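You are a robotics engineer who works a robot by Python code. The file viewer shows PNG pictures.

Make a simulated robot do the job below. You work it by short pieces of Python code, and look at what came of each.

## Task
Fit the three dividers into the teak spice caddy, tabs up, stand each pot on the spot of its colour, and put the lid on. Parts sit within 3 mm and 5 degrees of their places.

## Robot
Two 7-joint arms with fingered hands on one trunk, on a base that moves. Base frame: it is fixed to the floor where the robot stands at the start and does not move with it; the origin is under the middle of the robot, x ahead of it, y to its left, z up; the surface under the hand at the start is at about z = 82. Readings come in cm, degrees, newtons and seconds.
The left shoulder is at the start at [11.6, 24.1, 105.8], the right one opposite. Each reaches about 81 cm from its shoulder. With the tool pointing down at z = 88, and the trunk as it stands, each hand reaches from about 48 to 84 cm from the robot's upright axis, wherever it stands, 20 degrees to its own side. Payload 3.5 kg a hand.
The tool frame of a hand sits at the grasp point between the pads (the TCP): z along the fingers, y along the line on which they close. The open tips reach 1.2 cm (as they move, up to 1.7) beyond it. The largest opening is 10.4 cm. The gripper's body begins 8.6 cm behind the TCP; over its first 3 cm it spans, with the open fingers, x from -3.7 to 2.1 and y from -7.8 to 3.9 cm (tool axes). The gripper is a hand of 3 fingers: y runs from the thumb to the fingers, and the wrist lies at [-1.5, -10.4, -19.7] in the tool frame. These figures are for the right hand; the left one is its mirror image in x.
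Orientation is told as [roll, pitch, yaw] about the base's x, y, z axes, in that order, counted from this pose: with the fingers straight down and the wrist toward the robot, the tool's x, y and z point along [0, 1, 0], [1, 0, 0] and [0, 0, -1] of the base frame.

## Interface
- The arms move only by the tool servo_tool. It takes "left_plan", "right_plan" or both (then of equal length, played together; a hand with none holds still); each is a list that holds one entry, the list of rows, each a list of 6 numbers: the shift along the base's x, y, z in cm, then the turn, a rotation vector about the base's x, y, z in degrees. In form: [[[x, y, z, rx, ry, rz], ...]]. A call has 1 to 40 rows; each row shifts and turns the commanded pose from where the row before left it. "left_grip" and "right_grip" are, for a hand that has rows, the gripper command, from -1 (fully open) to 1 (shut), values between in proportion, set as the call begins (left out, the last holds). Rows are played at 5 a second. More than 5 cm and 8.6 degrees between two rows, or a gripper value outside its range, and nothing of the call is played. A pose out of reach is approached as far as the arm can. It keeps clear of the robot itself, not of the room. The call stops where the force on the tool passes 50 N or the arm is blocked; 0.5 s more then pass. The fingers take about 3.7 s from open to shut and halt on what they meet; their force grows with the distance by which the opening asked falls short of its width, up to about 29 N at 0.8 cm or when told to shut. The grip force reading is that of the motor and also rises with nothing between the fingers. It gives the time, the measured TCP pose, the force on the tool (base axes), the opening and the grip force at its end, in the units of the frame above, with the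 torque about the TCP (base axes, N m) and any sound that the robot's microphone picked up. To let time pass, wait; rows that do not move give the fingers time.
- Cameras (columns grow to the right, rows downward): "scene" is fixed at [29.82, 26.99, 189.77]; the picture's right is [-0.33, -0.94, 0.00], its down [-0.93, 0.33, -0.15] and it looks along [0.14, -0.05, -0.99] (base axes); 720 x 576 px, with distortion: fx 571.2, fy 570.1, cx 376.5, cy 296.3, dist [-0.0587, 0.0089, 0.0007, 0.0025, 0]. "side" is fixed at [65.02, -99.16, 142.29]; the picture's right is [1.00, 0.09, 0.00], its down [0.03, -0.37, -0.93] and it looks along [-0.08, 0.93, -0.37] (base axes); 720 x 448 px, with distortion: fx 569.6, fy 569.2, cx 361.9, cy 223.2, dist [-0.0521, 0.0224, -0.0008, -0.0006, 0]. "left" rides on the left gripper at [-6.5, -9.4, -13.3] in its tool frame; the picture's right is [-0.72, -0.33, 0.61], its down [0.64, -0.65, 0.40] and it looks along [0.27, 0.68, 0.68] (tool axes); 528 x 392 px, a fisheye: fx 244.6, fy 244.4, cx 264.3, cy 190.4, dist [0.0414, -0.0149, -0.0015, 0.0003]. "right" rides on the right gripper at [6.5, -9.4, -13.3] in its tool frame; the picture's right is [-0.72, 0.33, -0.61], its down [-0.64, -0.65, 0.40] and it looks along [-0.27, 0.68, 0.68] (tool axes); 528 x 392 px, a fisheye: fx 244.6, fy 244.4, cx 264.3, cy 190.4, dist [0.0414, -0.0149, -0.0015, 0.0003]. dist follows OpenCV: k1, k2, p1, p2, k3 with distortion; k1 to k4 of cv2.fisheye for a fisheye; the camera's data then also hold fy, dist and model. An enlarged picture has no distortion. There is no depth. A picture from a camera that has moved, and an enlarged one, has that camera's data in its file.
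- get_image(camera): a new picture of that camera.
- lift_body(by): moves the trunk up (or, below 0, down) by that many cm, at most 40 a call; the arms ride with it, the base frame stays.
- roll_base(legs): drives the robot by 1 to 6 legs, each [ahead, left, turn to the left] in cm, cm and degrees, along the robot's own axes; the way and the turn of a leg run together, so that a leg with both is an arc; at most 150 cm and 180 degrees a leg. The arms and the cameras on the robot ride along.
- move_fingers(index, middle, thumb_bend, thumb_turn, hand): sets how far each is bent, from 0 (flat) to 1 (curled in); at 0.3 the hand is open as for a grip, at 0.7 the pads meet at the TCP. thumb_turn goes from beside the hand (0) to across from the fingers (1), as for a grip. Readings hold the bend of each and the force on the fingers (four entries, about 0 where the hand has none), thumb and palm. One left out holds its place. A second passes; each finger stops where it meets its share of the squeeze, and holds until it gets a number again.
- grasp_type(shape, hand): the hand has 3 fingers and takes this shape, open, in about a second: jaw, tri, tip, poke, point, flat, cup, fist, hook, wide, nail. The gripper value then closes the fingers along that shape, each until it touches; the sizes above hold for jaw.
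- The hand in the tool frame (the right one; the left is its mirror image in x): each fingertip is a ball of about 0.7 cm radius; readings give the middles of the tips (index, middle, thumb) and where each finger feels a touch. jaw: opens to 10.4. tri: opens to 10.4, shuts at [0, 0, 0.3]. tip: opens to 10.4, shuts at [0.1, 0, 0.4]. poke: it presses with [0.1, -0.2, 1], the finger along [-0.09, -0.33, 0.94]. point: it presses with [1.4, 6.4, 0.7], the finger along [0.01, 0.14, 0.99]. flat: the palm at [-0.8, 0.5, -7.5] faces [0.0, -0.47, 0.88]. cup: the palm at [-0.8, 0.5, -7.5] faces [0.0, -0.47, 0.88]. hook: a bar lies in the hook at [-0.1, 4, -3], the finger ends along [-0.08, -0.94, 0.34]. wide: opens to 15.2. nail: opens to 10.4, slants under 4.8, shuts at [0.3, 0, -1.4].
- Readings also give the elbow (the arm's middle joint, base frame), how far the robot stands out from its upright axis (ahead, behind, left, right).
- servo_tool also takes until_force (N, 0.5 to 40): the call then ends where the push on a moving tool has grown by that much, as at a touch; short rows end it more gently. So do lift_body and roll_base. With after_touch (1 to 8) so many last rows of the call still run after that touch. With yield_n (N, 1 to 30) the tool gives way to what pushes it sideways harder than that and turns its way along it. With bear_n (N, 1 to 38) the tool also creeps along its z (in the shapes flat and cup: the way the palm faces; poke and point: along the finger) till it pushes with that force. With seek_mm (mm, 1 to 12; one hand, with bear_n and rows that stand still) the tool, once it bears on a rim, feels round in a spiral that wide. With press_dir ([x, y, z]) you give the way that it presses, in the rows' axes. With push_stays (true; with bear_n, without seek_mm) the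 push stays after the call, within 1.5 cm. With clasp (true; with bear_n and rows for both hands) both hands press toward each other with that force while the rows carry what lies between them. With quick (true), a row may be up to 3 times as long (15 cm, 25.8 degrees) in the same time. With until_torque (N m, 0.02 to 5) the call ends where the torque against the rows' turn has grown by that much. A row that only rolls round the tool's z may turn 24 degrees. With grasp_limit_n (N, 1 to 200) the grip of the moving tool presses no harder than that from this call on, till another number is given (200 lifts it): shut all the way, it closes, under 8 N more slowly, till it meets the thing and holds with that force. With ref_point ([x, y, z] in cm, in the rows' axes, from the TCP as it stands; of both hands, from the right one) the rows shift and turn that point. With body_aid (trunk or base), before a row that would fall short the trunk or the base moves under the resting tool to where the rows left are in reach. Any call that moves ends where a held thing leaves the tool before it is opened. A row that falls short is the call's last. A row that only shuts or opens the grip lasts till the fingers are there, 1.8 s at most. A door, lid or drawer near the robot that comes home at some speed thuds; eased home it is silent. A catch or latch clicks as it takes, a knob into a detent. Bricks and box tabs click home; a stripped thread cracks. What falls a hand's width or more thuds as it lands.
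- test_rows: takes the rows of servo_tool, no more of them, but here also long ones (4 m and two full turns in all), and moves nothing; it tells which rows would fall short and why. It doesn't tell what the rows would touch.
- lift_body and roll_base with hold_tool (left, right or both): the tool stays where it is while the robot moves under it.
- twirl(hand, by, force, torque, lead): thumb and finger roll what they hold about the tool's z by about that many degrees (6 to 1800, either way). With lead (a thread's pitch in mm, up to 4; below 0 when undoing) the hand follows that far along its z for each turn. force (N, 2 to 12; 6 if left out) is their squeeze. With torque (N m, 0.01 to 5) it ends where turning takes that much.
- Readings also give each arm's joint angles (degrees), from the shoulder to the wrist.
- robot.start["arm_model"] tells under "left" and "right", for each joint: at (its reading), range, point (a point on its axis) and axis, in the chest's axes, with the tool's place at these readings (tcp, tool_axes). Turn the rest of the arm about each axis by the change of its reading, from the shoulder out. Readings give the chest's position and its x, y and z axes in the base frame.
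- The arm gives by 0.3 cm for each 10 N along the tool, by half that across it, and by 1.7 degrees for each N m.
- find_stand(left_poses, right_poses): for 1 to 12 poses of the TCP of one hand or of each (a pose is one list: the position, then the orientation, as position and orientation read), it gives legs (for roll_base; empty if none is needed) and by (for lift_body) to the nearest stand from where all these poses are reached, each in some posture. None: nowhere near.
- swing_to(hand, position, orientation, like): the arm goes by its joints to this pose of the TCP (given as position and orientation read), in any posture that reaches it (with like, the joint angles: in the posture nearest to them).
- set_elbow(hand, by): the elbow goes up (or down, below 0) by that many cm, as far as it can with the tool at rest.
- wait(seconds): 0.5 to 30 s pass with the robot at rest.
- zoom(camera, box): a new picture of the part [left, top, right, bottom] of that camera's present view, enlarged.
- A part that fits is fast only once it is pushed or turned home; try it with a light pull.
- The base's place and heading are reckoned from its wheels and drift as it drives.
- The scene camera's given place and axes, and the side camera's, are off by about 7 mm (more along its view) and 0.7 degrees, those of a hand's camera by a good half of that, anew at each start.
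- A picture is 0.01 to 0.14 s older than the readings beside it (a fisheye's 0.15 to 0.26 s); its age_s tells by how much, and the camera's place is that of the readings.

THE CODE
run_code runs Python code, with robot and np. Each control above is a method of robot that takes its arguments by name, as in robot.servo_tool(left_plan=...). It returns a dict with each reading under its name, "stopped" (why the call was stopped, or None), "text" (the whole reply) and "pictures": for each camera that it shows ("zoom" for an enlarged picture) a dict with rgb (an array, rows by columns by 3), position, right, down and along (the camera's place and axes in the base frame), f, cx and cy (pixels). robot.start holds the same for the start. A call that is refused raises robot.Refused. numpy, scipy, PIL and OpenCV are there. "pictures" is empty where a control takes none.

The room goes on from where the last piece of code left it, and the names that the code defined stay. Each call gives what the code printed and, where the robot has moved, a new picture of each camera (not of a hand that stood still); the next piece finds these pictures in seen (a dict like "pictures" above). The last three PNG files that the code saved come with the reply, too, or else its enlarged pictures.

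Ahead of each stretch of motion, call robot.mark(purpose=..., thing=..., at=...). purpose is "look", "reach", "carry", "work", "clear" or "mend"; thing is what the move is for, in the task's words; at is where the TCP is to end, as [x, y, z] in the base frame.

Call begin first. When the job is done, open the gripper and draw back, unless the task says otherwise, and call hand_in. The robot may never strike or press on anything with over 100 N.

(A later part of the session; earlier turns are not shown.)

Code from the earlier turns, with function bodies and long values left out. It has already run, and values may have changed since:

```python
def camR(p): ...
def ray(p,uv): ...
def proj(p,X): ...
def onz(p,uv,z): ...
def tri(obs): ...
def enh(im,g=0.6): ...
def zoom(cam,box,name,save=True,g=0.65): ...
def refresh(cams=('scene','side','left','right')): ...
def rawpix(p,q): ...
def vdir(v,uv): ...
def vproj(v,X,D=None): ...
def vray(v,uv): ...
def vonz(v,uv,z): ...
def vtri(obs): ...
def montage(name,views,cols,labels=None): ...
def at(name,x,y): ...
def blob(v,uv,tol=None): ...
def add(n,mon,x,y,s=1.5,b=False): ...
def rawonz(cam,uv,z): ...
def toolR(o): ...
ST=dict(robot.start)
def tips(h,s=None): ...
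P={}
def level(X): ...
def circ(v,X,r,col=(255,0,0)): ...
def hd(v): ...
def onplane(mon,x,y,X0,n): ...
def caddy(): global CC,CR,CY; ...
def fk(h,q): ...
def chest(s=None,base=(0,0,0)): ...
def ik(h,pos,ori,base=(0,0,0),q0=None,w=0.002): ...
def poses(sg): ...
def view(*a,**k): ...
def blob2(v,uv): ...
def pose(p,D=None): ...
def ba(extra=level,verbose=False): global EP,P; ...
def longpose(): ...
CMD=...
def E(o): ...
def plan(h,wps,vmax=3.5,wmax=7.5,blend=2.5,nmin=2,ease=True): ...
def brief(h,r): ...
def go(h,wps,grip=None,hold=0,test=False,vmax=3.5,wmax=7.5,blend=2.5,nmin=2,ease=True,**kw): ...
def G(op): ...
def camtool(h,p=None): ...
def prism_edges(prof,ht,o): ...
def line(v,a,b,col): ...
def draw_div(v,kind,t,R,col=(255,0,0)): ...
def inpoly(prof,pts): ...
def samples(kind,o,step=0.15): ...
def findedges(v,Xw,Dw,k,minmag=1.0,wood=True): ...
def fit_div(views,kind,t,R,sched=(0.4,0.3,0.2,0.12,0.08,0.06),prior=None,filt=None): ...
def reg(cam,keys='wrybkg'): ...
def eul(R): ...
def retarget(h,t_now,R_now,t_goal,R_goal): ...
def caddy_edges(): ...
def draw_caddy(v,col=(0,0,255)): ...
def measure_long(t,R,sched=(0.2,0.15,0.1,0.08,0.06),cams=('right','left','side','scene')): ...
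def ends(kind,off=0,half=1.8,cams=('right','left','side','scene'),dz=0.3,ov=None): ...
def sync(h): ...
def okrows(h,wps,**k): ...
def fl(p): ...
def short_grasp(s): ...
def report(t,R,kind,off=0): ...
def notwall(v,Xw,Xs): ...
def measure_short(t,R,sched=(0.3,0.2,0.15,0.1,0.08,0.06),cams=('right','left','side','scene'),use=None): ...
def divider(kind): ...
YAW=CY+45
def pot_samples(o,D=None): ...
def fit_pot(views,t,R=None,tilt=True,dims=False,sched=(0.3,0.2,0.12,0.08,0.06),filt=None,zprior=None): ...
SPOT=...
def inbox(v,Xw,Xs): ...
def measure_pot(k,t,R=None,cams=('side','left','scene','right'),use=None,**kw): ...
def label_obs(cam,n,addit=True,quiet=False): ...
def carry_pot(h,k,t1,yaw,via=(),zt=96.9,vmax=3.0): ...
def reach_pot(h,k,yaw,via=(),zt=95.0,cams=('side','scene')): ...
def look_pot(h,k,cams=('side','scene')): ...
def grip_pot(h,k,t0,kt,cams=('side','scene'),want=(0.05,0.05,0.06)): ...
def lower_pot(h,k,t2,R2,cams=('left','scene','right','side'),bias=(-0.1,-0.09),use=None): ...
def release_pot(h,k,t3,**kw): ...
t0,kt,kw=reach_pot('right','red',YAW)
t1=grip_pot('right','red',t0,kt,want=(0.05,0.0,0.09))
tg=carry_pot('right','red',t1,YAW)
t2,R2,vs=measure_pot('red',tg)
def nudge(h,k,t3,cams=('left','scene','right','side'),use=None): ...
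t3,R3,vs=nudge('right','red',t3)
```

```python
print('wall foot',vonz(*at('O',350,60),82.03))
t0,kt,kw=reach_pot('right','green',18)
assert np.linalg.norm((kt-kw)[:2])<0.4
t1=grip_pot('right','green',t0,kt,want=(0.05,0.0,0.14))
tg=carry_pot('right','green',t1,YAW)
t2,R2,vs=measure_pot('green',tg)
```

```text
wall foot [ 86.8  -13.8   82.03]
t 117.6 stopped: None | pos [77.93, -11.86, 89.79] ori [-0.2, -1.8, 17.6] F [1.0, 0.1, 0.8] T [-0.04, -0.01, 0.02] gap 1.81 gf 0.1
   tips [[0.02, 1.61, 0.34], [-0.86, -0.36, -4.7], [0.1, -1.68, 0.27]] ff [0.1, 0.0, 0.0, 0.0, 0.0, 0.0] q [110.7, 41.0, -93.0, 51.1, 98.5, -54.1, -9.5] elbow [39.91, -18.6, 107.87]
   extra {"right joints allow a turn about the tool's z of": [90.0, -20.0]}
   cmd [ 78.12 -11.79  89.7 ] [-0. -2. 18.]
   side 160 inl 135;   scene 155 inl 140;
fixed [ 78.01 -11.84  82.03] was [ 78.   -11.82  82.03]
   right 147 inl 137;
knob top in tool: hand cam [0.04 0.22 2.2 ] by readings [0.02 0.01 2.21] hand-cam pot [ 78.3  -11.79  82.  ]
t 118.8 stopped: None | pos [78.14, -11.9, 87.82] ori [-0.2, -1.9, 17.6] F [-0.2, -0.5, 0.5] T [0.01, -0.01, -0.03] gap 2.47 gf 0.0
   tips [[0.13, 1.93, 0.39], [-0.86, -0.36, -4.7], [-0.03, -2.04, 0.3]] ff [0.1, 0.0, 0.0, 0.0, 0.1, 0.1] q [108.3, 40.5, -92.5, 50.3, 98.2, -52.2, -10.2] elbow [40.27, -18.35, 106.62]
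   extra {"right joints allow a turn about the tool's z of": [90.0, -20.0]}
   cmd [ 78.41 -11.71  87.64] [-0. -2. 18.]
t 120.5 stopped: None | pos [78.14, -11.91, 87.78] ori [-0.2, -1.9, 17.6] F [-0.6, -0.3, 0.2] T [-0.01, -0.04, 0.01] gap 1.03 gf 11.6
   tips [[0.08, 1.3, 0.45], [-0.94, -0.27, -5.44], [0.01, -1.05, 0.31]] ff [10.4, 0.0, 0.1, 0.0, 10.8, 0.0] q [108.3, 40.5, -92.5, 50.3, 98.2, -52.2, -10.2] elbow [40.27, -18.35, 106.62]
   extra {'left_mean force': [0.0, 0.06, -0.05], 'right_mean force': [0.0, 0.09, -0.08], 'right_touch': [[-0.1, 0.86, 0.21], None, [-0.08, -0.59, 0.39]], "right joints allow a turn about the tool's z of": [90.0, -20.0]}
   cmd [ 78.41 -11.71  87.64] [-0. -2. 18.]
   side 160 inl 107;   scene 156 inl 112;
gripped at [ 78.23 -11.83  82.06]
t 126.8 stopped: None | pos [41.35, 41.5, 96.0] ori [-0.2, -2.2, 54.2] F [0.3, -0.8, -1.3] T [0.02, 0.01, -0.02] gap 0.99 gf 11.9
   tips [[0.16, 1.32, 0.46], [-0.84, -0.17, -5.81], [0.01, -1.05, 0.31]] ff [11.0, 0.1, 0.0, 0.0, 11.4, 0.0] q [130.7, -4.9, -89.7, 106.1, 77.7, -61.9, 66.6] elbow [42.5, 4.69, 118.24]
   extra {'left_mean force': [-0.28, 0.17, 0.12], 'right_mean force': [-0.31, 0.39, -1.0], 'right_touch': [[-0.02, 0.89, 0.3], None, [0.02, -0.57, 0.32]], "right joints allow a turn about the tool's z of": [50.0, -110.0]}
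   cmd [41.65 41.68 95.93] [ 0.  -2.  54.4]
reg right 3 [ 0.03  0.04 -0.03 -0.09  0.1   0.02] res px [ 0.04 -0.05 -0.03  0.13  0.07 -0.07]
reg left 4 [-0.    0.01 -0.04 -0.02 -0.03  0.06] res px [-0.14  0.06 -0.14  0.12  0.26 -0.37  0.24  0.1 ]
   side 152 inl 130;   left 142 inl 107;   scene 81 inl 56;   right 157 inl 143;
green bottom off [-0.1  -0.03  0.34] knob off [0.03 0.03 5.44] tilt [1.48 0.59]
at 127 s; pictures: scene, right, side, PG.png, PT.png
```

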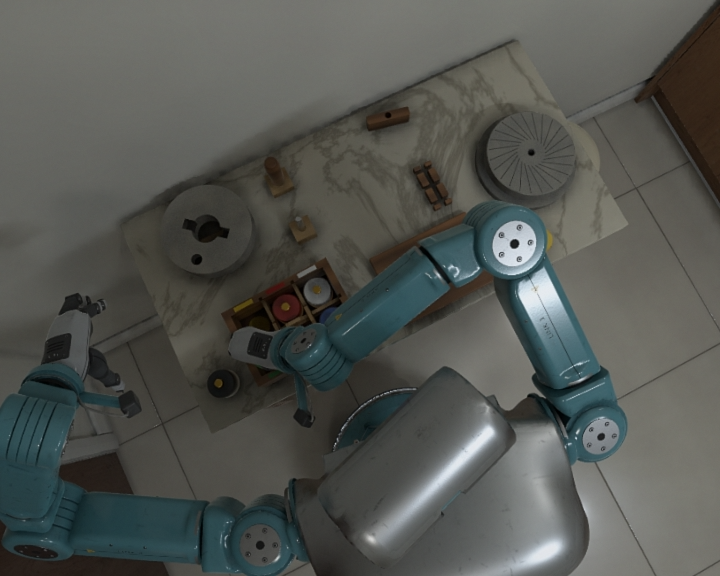

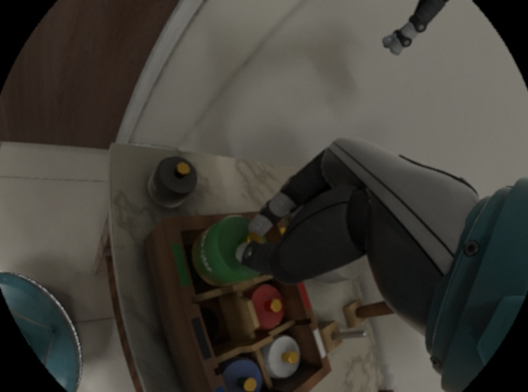

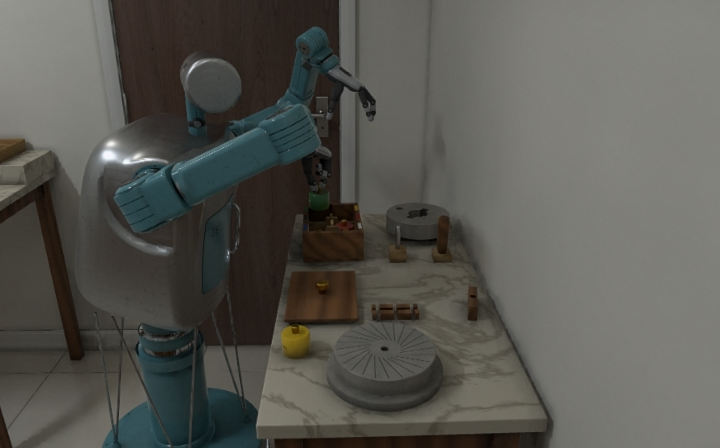

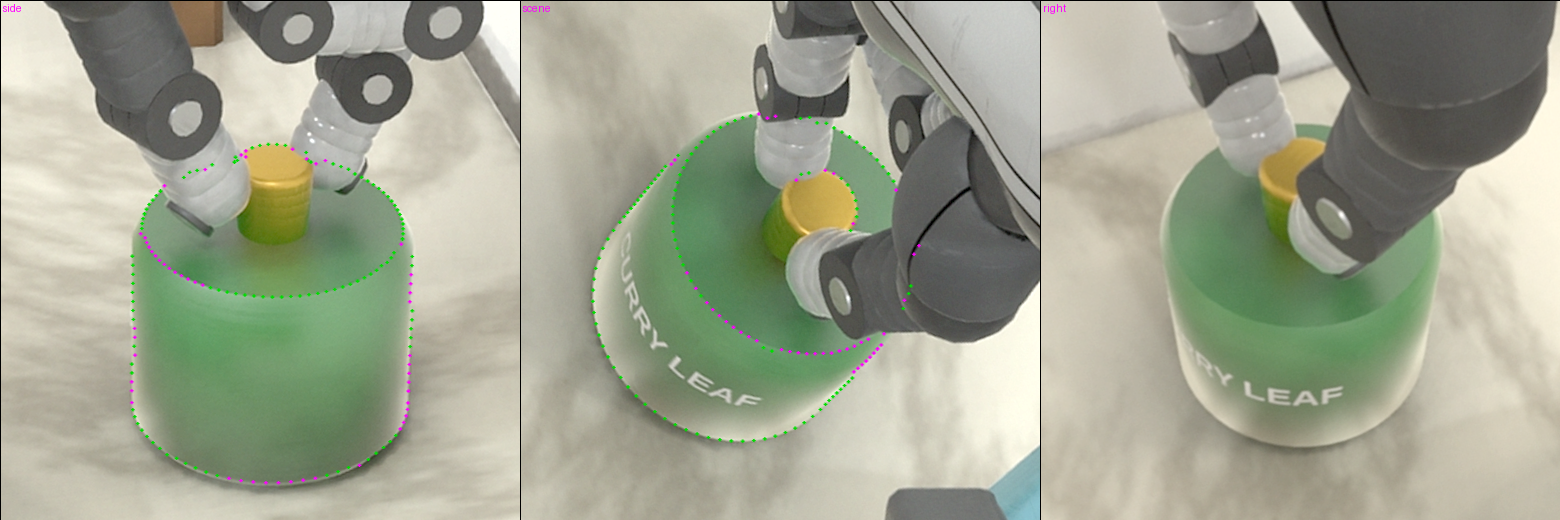

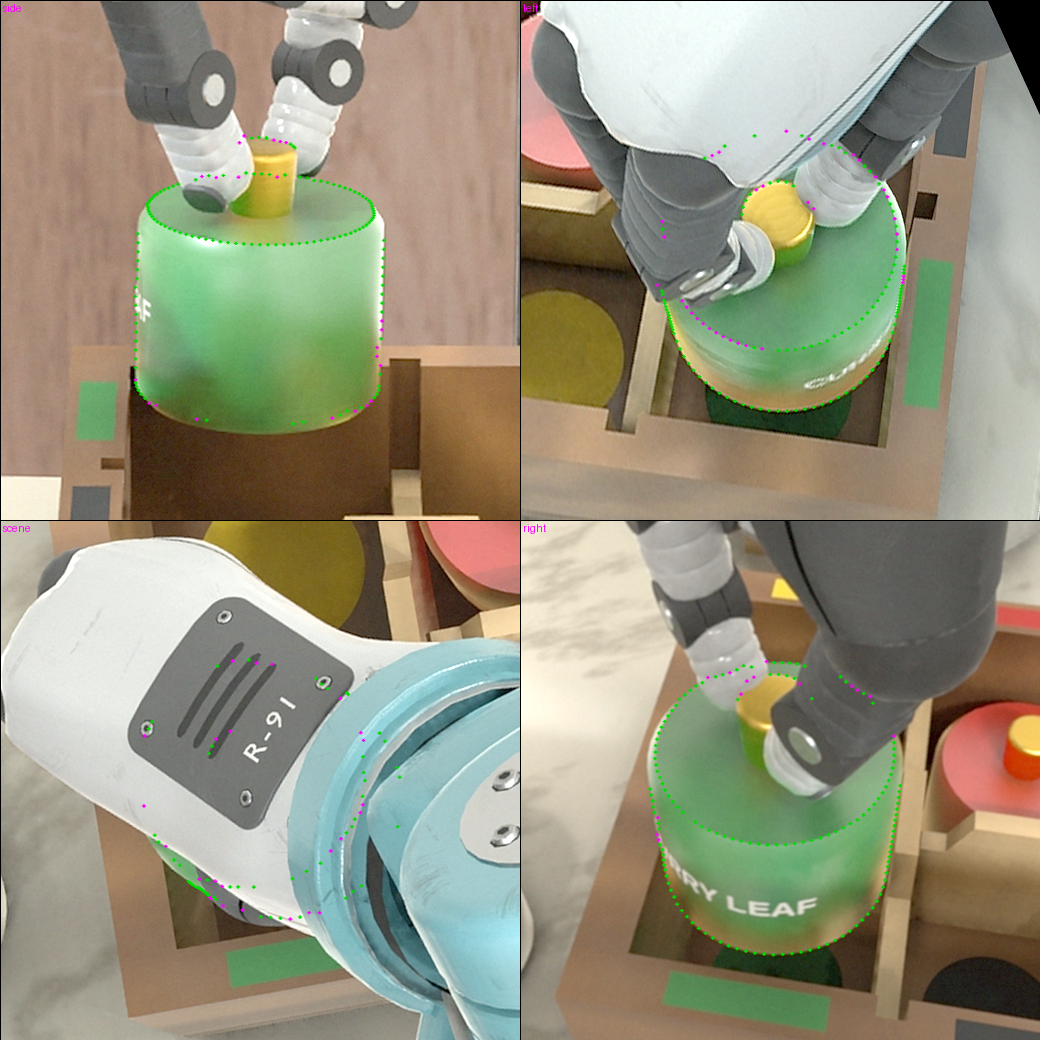

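```python
t3,R3,vs=lower_pot('right','green',t2,R2,bias=(-0.28,-0.16),use=('left','right','side'))
release_pot('right','green',t3,use=('left','right','side'))
```

```text
t 130.5 stopped: None | pos [41.51, 41.47, 89.12] ori [-0.2, -2.2, 54.2] F [0.9, 0.2, -0.5] T [0.04, 0.0, 0.01] gap 0.98 gf 11.5
   tips [[0.16, 1.32, 0.46], [-0.84, -0.17, -5.81], [0.13, -1.09, 0.24]] ff [10.8, 0.0, 0.0, 0.0, 11.2, 0.0] q [117.5, -6.1, -93.3, 108.6, 62.9, -64.8, 70.3] elbow [44.58, 4.89, 111.95]
   extra {'right_touch': [[-0.03, 0.89, 0.25], None, [-0.01, -0.56, 0.29]], "right joints allow a turn about the tool's z of": [50.0, -110.0]}
   cmd [41.7  41.69 88.91] [ 0.  -2.  54.4]
reg right 4 [ 0.13 -0.04 -0.11 -0.06  0.05  0.03] res px [-0.04 -0.09  0.07  0.12  0.19  0.02 -0.14 -0.21]
reg left 4 [ 0.03  0.01  0.   -0.   -0.07  0.06] res px [-0.28  0.12 -0.11  0.01  0.5  -0.34  0.23  0.22]
   left 52 inl 22;   right 60 inl 47;   side 91 inl 56;
green bottom off [ 0.09  0.06 -6.56] knob off [ 0.09  0.06 -1.46] tilt [0. 0.]
t 132.0 stopped: None | pos [41.51, 41.46, 89.13] ori [-0.2, -2.2, 54.2] F [-0.4, 0.7, 0.7] T [0.0, -0.05, -0.02] gap 1.56 gf 0.2
   tips [[0.09, 1.61, 0.41], [-0.85, -0.46, -5.01], [0.06, -1.74, 0.3]] ff [0.0, 0.0, 0.1, 0.0, 0.0, 0.0] q [117.5, -6.1, -93.3, 108.6, 62.9, -64.8, 70.2] elbow [44.58, 4.89, 111.95]
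   extra {'left_mean force': [-0.03, 0.09, -0.12], 'right_mean force': [-0.18, 0.42, -0.12], "right joints allow a turn about the tool's z of": [50.0, -110.0]}
   cmd [41.7  41.69 88.91] [ 0.  -2.  54.4]
reg right 4 [ 0.13 -0.05 -0.11 -0.06  0.02  0.04] res px [-0.05 -0.08  0.08  0.16  0.23 -0.02 -0.19 -0.23]
reg left 4 [ 0.02  0.03 -0.    0.01 -0.06  0.06] res px [-0.29  0.08 -0.09  0.01  0.51 -0.31  0.22  0.25]
   side 87 inl 76;   left 60 inl 43;   right 58 inl 50;
green bottom off [ 0.12  0.06 -6.62] knob off [ 0.12  0.06 -1.52] tilt [0. 0.]
at 132 s; pictures: scene, right, side, PT.png
```

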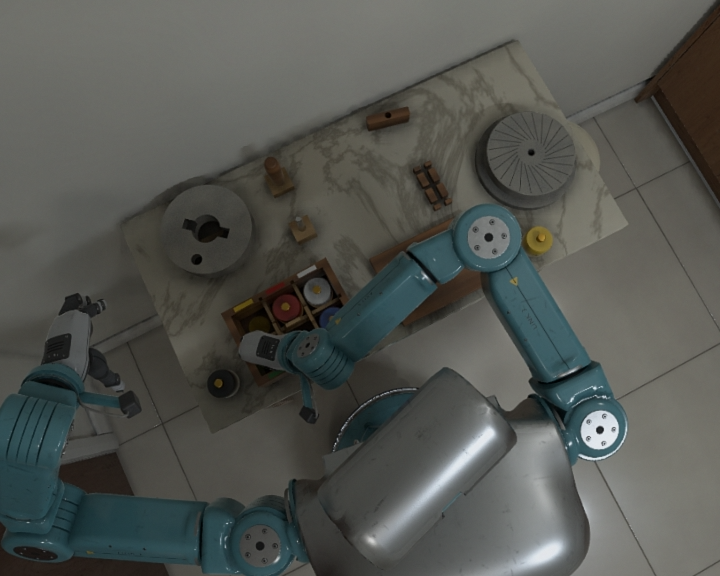

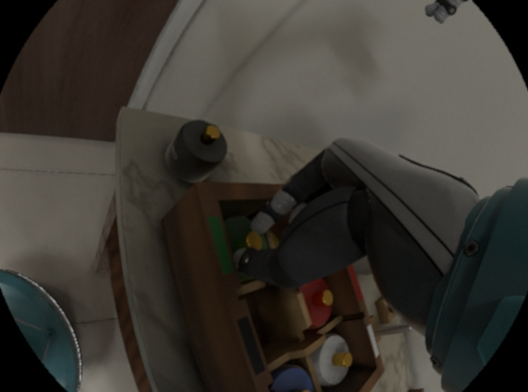

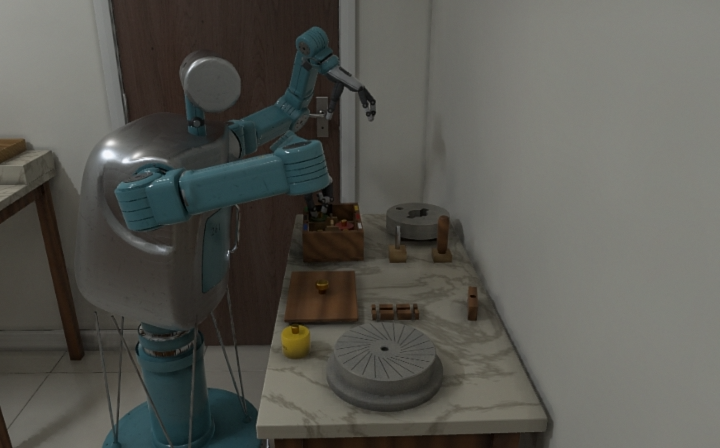

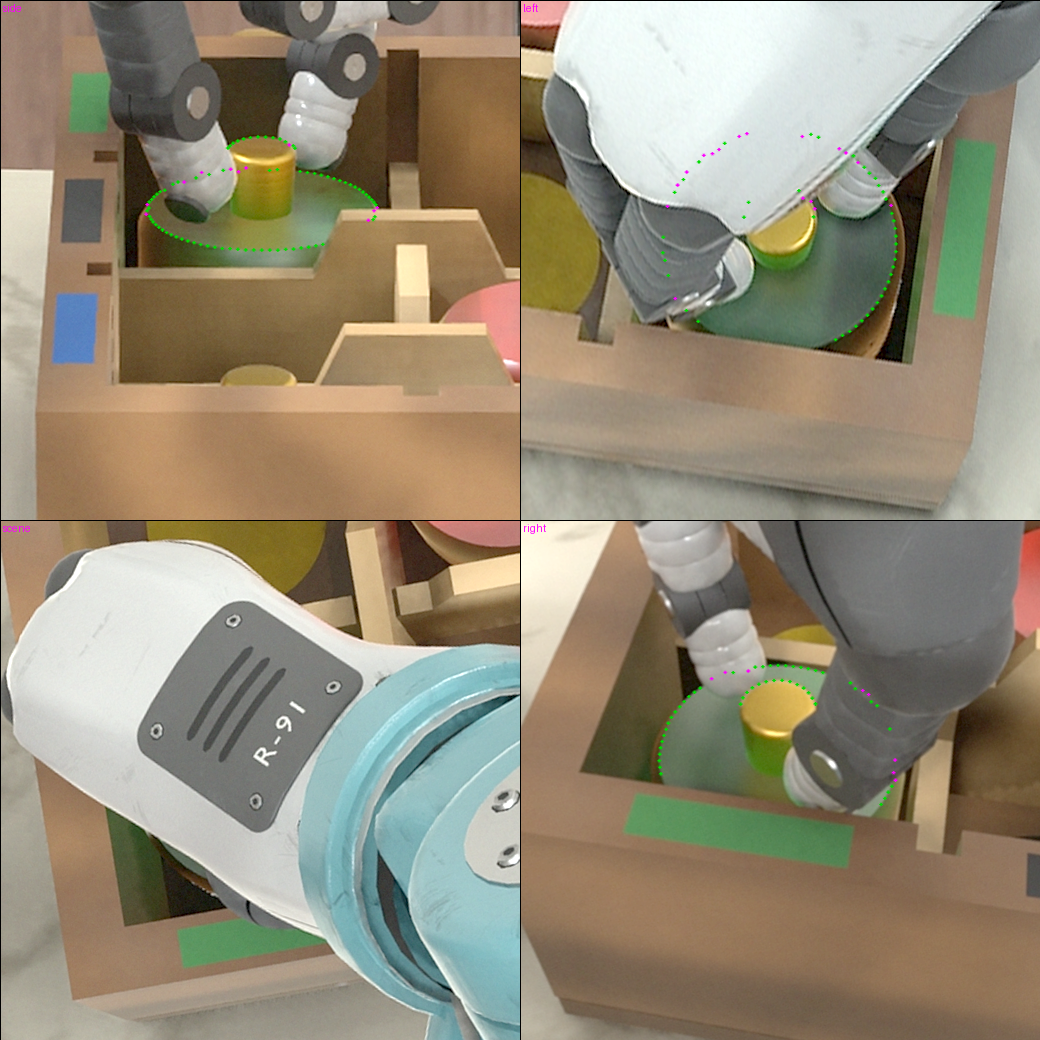

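```python
K=P['Kblack']; p0,r0=CMD['right']
for yw in(70,80,90,100):
    rg=E([0,-2,yw]); wps=[([p0[0],p0[1],94.5],r0),([K[0],K[1]+.15,93.5],rg),([K[0],K[1]+.15,87.5],rg),([K[0],K[1]+.15,96.9],rg)]
    print(yw,end=' '); go('right',wps,test=True,blend=0.3)
```

```text
70 11 rows: every row is in reach
right fingertips at the last pose, as now bent (base frame): [[40.2, 53.1, 96.7], [40.3, 50.8, 101.9], [39.0, 50.0, 96.7]]
80 12 rows: every row is in reach
right fingertips at the last pose, as now bent (base frame): [[39.9, 53.2, 96.7], [40.4, 50.9, 101.9], [39.3, 50.0, 96.7]]
90 13 rows: every row is in reach
right fingertips at the last pose, as now bent (base frame): [[39.7, 53.2, 96.7], [40.5, 51.0, 101.9], [39.6, 49.9, 96.7]]
100 14 rows: every row is in reach
right fingertips at the last pose, as now bent (base frame): [[39.4, 53.2, 96.7], [40.6, 51.2, 101.9], [39.9, 50.0, 96.7]]
at 132 s; pictures: scene, side
```

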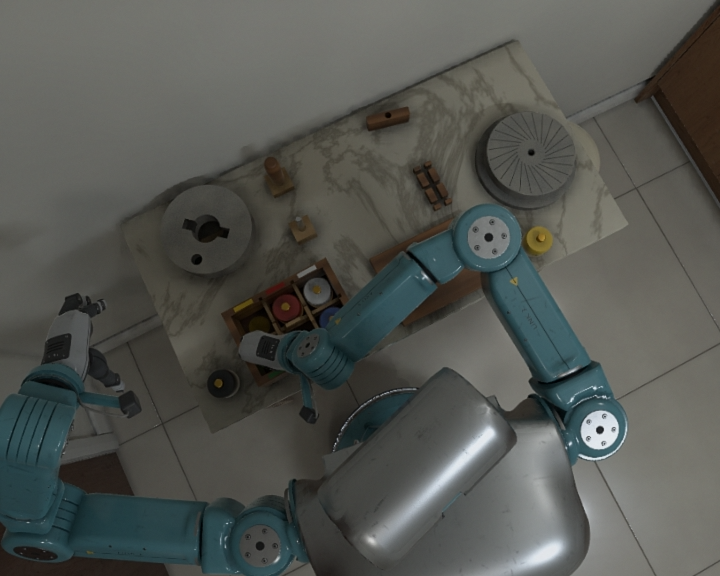

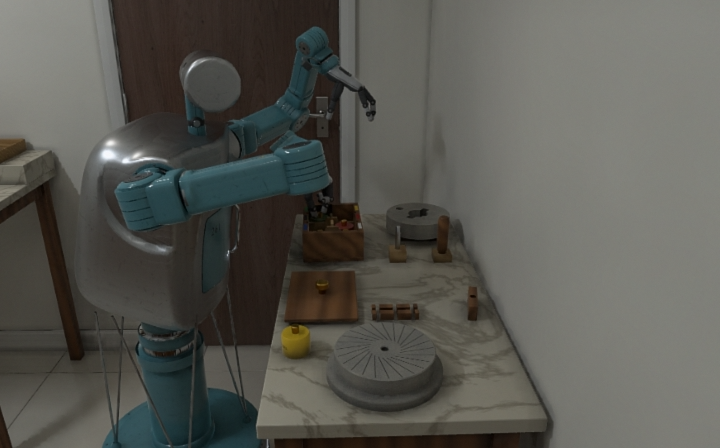

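```python
t0,kt,kw=reach_pot('right','black',82,zt=94.0,cams=('left','scene'))
print(ST['chest position'],ST['left_position'])
```

```text
t 134.1 stopped: None | pos [39.9, 51.57, 89.87] ori [-0.2, -1.8, 81.9] F [-0.8, -0.4, -0.5] T [-0.01, 0.05, 0.0] gap 1.56 gf 0.1
   tips [[0.09, 1.61, 0.41], [-0.92, -0.4, -4.66], [0.06, -1.74, 0.3]] ff [0.1, 0.0, 0.0, 0.0, 0.0, 0.1] q [113.7, -21.0, -89.8, 80.6, 82.3, -52.6, 24.9] elbow [42.16, 12.68, 109.5]
   extra {"right joints allow a turn about the tool's z of": [20.0, -20.0]}
   cmd [39.99 51.84 89.7 ] [ 0. -2. 82.]
   left 38 inl 30;   scene 101 inl 77;
fixed [39.91 51.83 82.02] was [39.87 51.81 82.03]
   right 159 inl 142;
knob top in tool: hand cam [0.1  0.25 2.59] by readings [0.07 0.16 2.29] hand-cam pot [39.85 52.01 81.74]
[13.52, 23.07, 106.34] [47.76, 59.26, 110.97]
at 134 s; pictures: scene, right, side, PT.png
```

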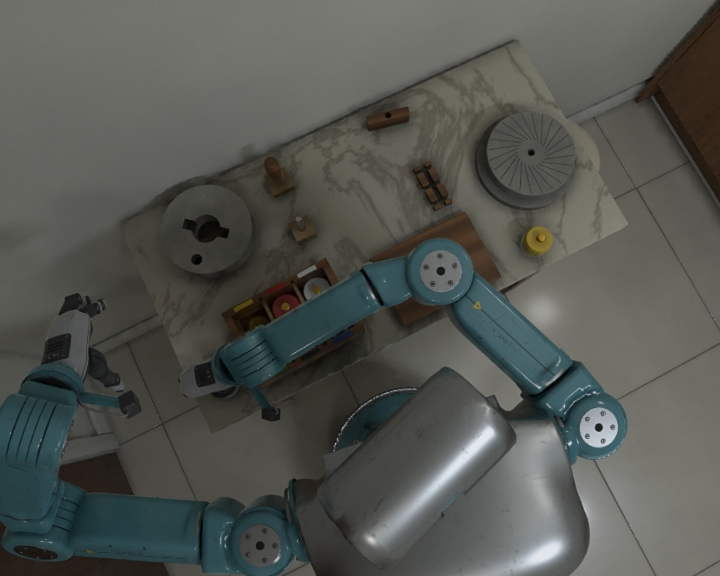

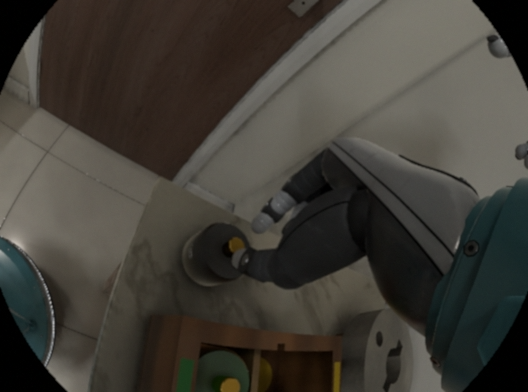

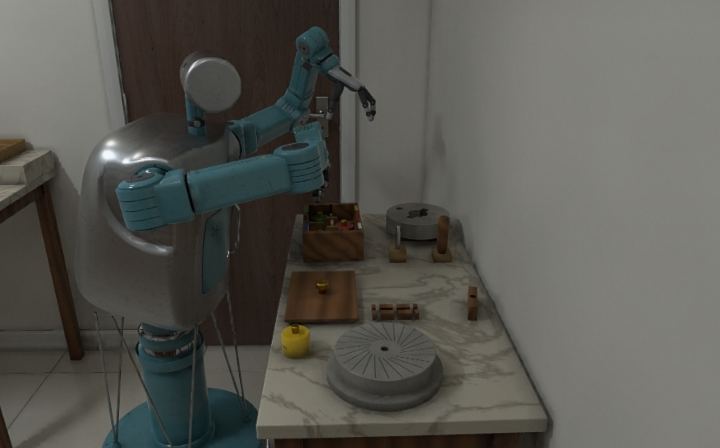

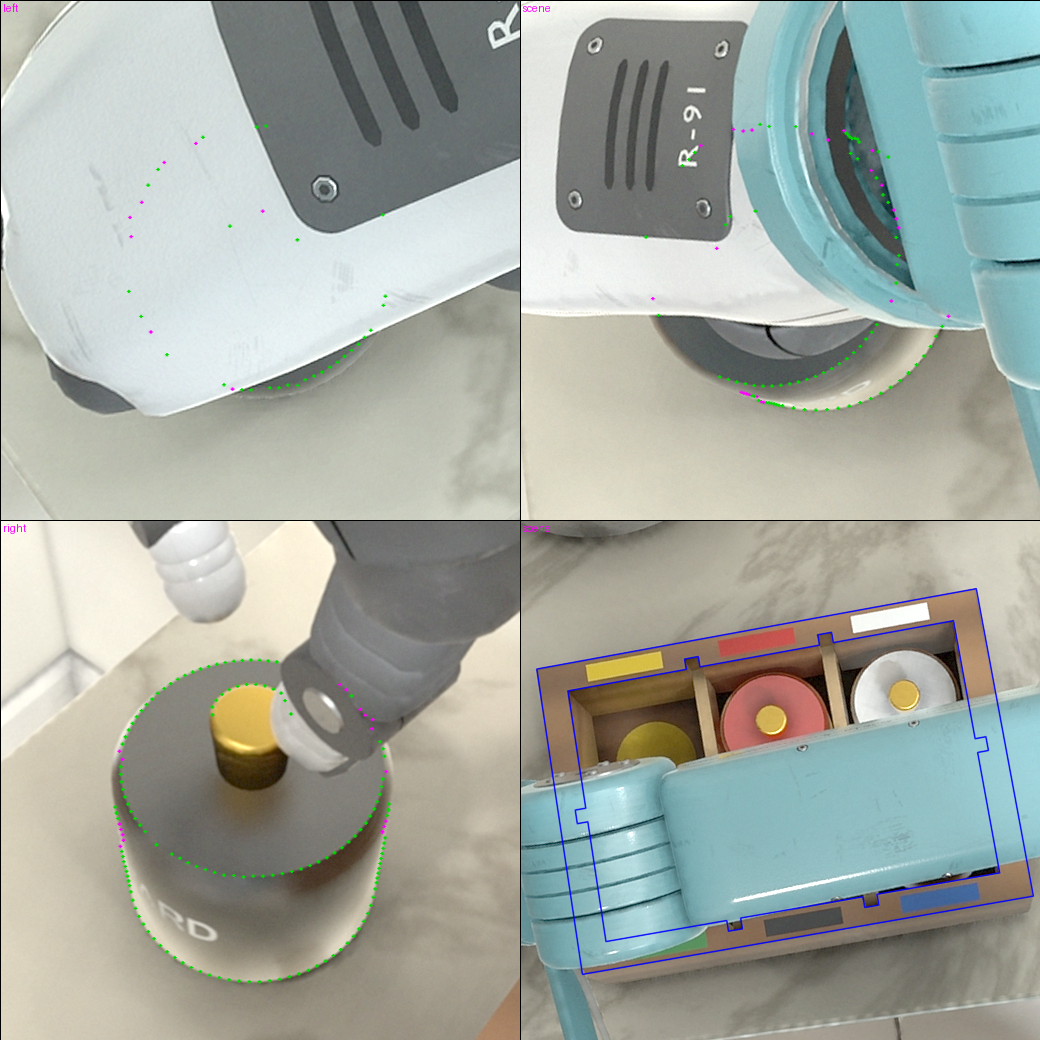

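```python
t1=grip_pot('right','black',t0,np.array([0.09,0.2,2.34]),cams=('scene','right'),want=(0.05,0.0,0.12))
tg=carry_pot('right','black',t1,82)
t2,R2,vs=measure_pot('black',tg)
```

```text
t 135.5 stopped: None | pos [39.83, 51.89, 87.63] ori [-0.3, -1.8, 81.8] F [-0.7, 0.0, -0.4] T [0.0, 0.0, -0.01] gap 2.14 gf 0.1
   tips [[-0.04, 1.92, 0.45], [-0.92, -0.4, -4.66], [-0.01, -2.07, 0.32]] ff [0.0, 0.0, 0.0, 0.0, 0.0, 0.0] q [111.4, -21.6, -92.1, 80.4, 79.9, -50.9, 25.8] elbow [42.3, 12.78, 108.4]
   extra {"right joints allow a turn about the tool's z of": [10.0, -20.0]}
   cmd [39.99 52.12 87.49] [ 0. -2. 82.]
t 137.0 stopped: None | pos [39.85, 51.88, 87.61] ori [-0.4, -1.8, 81.8] F [-0.1, 0.2, 0.4] T [-0.03, 0.01, 0.0] gap 0.82 gf 11.7
   tips [[0.22, 1.06, 0.4], [-0.89, -0.24, -5.37], [0.05, -1.29, 0.31]] ff [11.0, 0.1, 0.0, 0.1, 11.0, 0.1] q [111.4, -21.6, -92.1, 80.4, 79.9, -50.8, 25.8] elbow [42.3, 12.78, 108.4]
   extra {'left_mean force': [0.19, -0.13, 0.03], 'right_mean force': [-0.03, 0.04, 0.0], 'right_touch': [[0.27, 0.68, 0.39], None, [0.11, -0.69, 0.31]], "right joints allow a turn about the tool's z of": [10.0, -20.0]}
   cmd [39.99 52.12 87.49] [ 0. -2. 82.]
   scene 96 inl 58;   right 142 inl 119;
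gripped at [39.84 51.91 82.  ]
t 139.7 stopped: None | pos [42.36, 35.1, 95.9] ori [-0.3, -1.8, 81.8] F [-0.3, 0.8, -1.1] T [-0.02, 0.01, -0.03] gap 0.81 gf 12.0
   tips [[0.1, 1.11, 0.46], [-0.89, -0.16, -5.87], [0.2, -1.22, 0.36]] ff [11.8, 0.0, 0.1, 0.0, 11.7, 0.1] q [123.5, 11.1, -87.8, 110.6, 94.1, -52.5, 22.5] elbow [43.65, -4.01, 114.86]
   extra {'left_mean force': [-0.47, -0.14, 0.45], 'right_mean force': [-0.18, -0.05, -0.81], 'right_touch': [[0.16, 0.76, 0.49], None, [0.15, -0.75, 0.28]], "right joints allow a turn about the tool's z of": [130.0, -110.0]}
   cmd [42.76 35.46 95.83] [ 0. -2. 82.]
reg right 4 [-0.07  0.16  0.02 -0.2   0.04  0.08] res px [ 0.01 -0.02 -0.15  0.04 -0.02  0.29  0.21 -0.11]
reg left 4 [ 0.01  0.02  0.03  0.   -0.05  0.04] res px [-0.12  0.1   0.07 -0.16  0.1   0.01  0.02  0.1 ]
   side 148 inl 133;   left 148 inl 90;   scene 105 inl 87;   right 151 inl 141;
black bottom off [-0.24 -0.07  0.32] knob off [-0.13 -0.04  5.42] tilt [1.23 0.36]
at 140 s; pictures: scene, right, side, PG.png, PT.png
```

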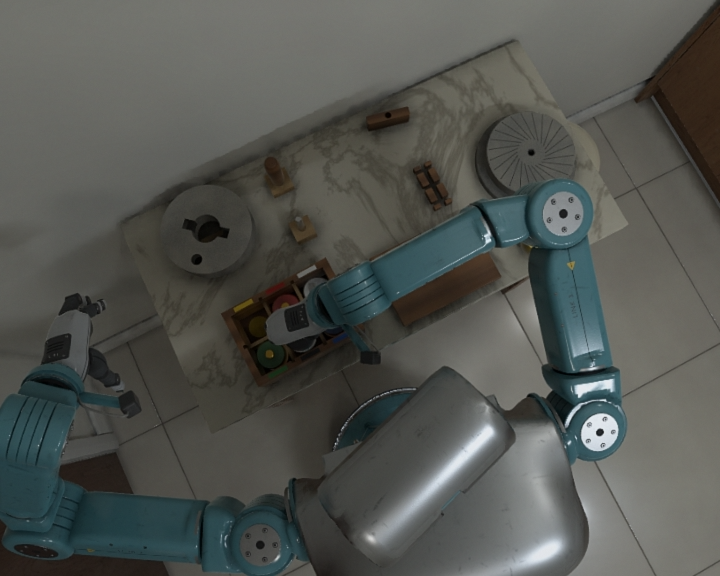

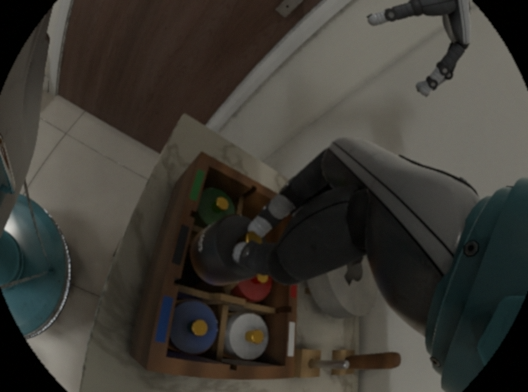

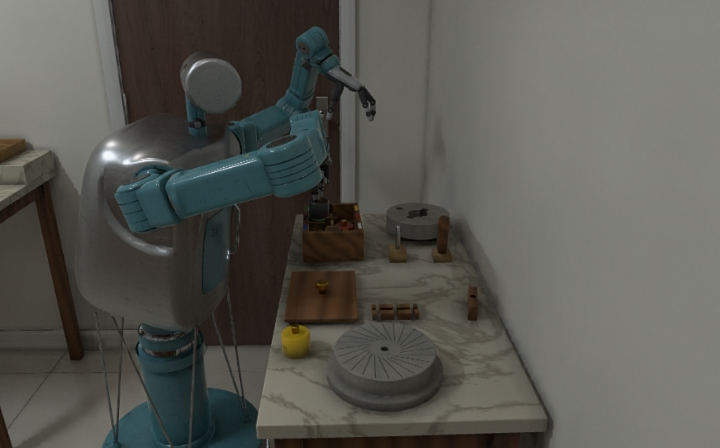

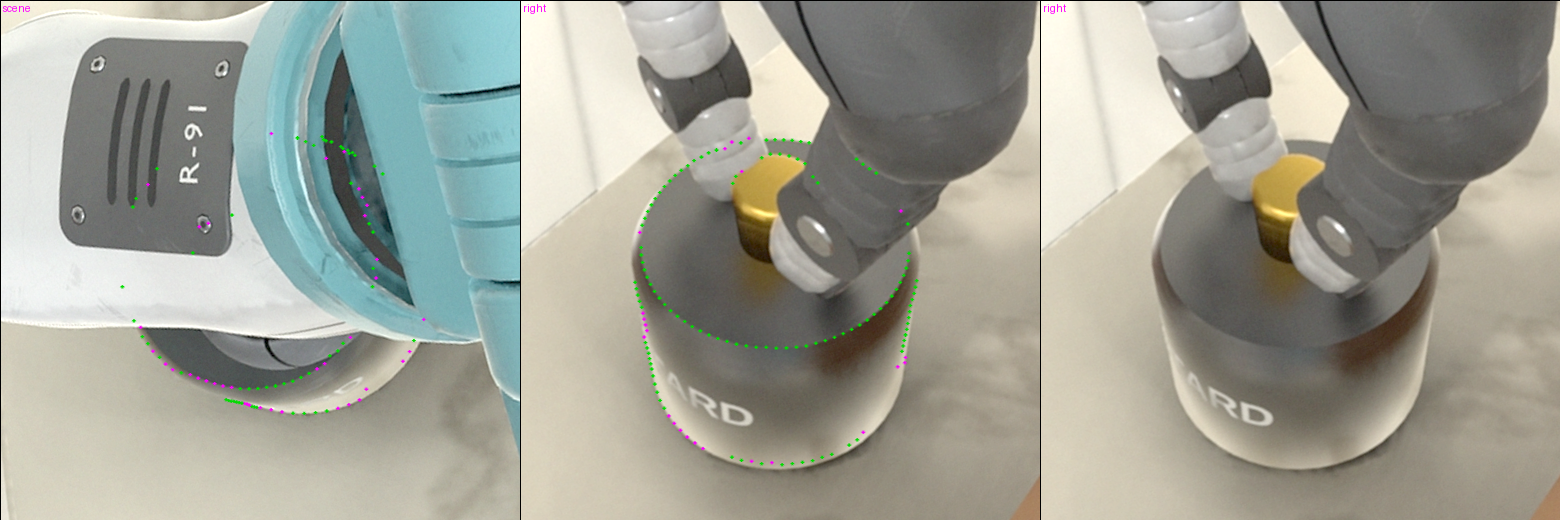

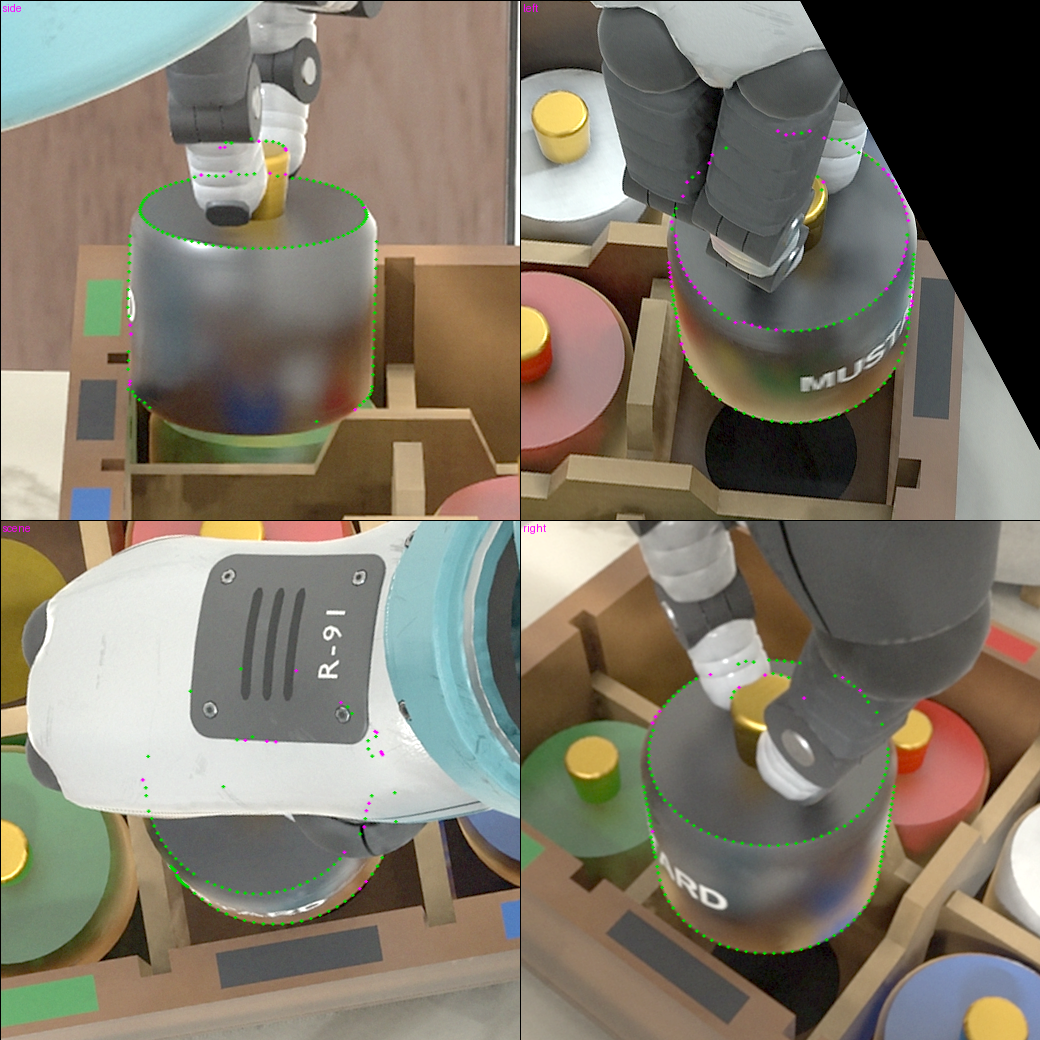

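```python
t3,R3,vs=lower_pot('right','black',t2,R2,bias=(-0.28,-0.22))
release_pot('right','black',t3)
```

```text
t 143.4 stopped: None | pos [42.62, 35.25, 89.1] ori [-0.2, -1.7, 81.8] F [-1.0, -0.3, -0.4] T [-0.01, 0.0, 0.0] gap 0.79 gf 11.6
   tips [[0.1, 1.11, 0.46], [-0.89, -0.16, -5.87], [0.09, -1.18, 0.25]] ff [11.7, 0.1, 0.0, 0.0, 11.6, 0.1] q [116.7, 10.4, -94.8, 113.0, 82.3, -47.5, 26.9] elbow [44.95, -3.45, 111.36]
   extra {'right_touch': [[0.16, 0.68, 0.39], None, [0.17, -0.72, 0.31]], "right joints allow a turn about the tool's z of": [120.0, -120.0]}
   cmd [42.88 35.47 88.83] [ 0. -2. 82.]
reg right 4 [-0.06  0.09  0.11 -0.17  0.08  0.03] res px [ 0.03 -0.08 -0.2   0.08  0.01  0.13  0.15  0.02]
reg left 4 [ 0.    0.03  0.   -0.   -0.04  0.05] res px [-0.22  0.16  0.2  -0.29  0.06  0.03  0.06  0.13]
   left 88 inl 82;   scene 50 inl 40;   right 62 inl 45;   side 89 inl 65;
black bottom off [ 0.06  0.04 -6.43] knob off [ 0.06  0.04 -1.33] tilt [0. 0.]
NOT released
at 143 s; pictures: scene, right, side, PT.png
```

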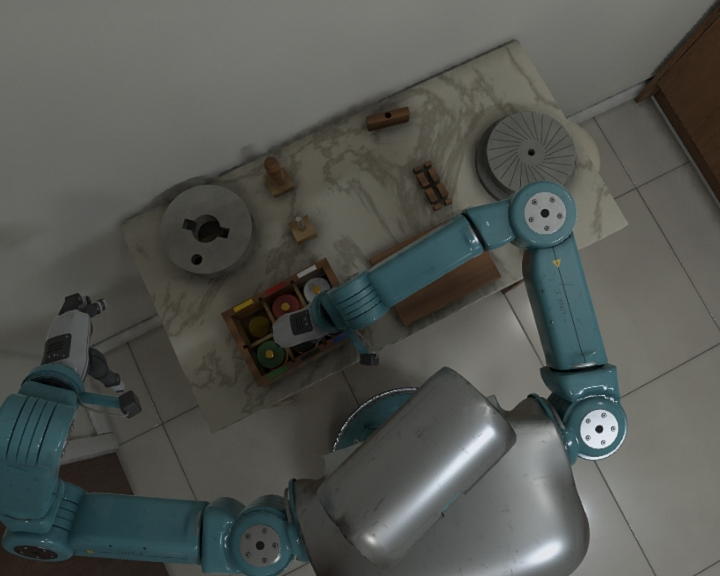

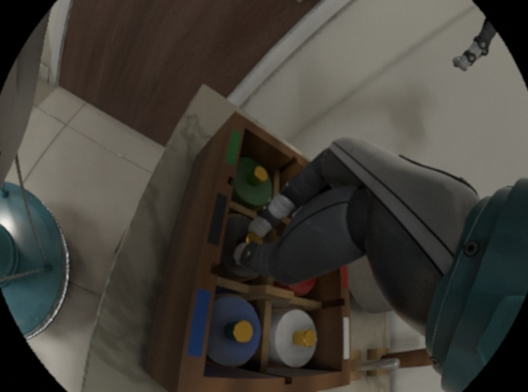

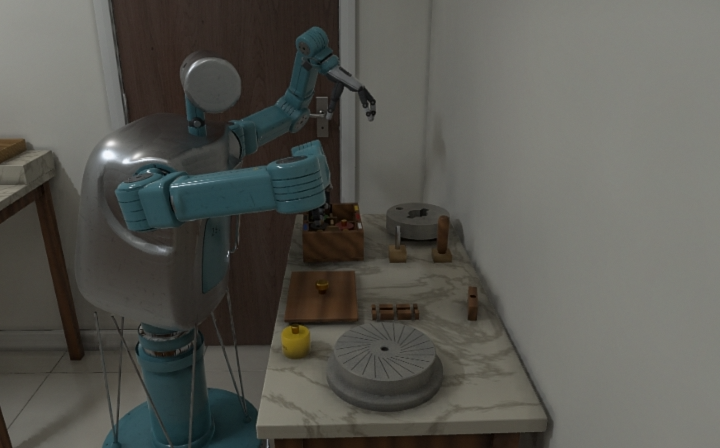

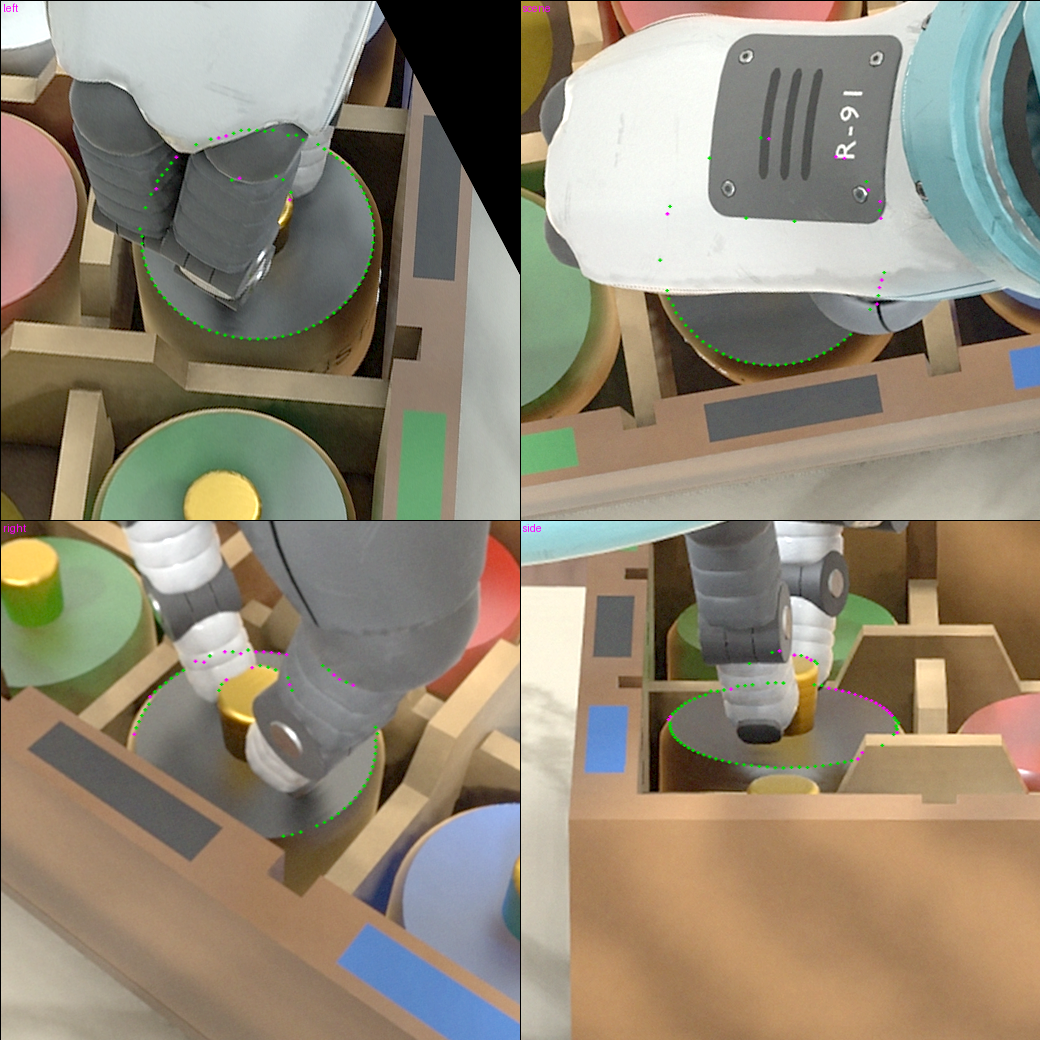

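```python
p0,r0=CMD['right']
go('right',[(p0+[0,-0.02,-0.14],r0)],nmin=1)
t3,R3,vs=measure_pot('black',t3-[0,0,.14],tilt=False,sched=(0.2,0.12,0.08,0.06))
release_pot('right','black',t3)
K=P['Kyellow']; p0,r0=CMD['right']; rg=E([0,-2,YAW])
go('right',[([p0[0],p0[1],95],r0),([50,10,95],E([0,-2,66])),([K[0],K[1],94],rg),([K[0],K[1],87.5],rg)],test=True)
go('right',[([p0[0],p0[1],95],r0),([K[0],K[1],94],rg),([K[0],K[1],87.5],rg)],test=True)
```

```text
t 143.9 stopped: None | pos [42.5, 35.11, 88.86] ori [-0.1, -1.8, 81.8] F [0.4, 0.8, -1.0] T [0.03, 0.0, -0.01] gap 0.78 gf 12.0
   tips [[0.1, 1.11, 0.46], [-0.89, -0.16, -5.87], [0.09, -1.18, 0.25]] ff [11.4, 0.1, 0.0, 0.0, 11.5, 0.1] q [116.6, 10.4, -94.9, 113.0, 82.0, -47.4, 27.0] elbow [44.96, -3.47, 111.23]
   extra {'right_touch': [[0.08, 0.67, 0.41], None, [0.08, -0.78, 0.29]], "right joints allow a turn about the tool's z of": [120.0, -120.0]}
   cmd [42.88 35.45 88.69] [ 0. -2. 82.]
reg right 4 [-0.05 -0.05 -0.13 -0.12  0.15  0.04] res px [ 0.09 -0.15 -0.16  0.14 -0.04  0.13  0.1  -0.05]
reg left 4 [ 0.    0.02  0.   -0.   -0.04  0.05] res px [-0.2   0.17  0.21 -0.31  0.02  0.04  0.05  0.11]
   side 90 inl 62;   left 87 inl 74;   scene 47 inl 37;   right 64 inl 32;
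black bottom off [ 0.07  0.02 -6.53] knob off [ 0.07  0.02 -1.43] tilt [0. 0.]
t 145.4 stopped: None | pos [42.5, 35.11, 88.88] ori [-0.1, -1.8, 81.8] F [0.7, 0.6, -0.3] T [0.01, -0.03, 0.03] gap 1.52 gf 0.0
   tips [[0.14, 1.57, 0.44], [-0.84, -0.32, -4.88], [-0.09, -1.77, 0.26]] ff [0.1, 0.0, 0.1, 0.0, 0.0, 0.0] q [116.6, 10.4, -94.9, 113.0, 82.0, -47.4, 26.9] elbow [44.96, -3.47, 111.23]
   extra {'left_mean force': [-0.06, 0.14, 0.08], 'right_mean force': [0.06, -0.1, -0.31], "right joints allow a turn about the tool's z of": [120.0, -120.0]}
   cmd [42.88 35.45 88.69] [ 0. -2. 82.]
reg right 4 [-0.1  -0.   -0.06 -0.12  0.12  0.06] res px [ 0.05 -0.13 -0.18  0.18  0.03  0.16  0.11 -0.08]
reg left 4 [ 0.01  0.02  0.   -0.   -0.04  0.05] res px [-0.26  0.2   0.25 -0.34  0.05  0.02  0.08  0.14]
   side 89 inl 78;   left 85 inl 71;   scene 44 inl 38;   right 66 inl 53;
black bottom off [ 0.1   0.02 -6.61] knob off [ 0.1   0.02 -1.51] tilt [0. 0.]
19 rows: every row is in reach
right fingertips at the last pose, as now bent (base frame): [[46.3, -11.0, 87.3], [45.9, -13.3, 92.7], [44.4, -13.9, 87.4]]
19 rows: every row is in reach
right fingertips at the last pose, as now bent (base frame): [[46.3, -11.1, 87.3], [45.9, -13.3, 92.6], [44.4, -13.9, 87.4]]
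at 145 s; pictures: scene, right, side, PT.png
```

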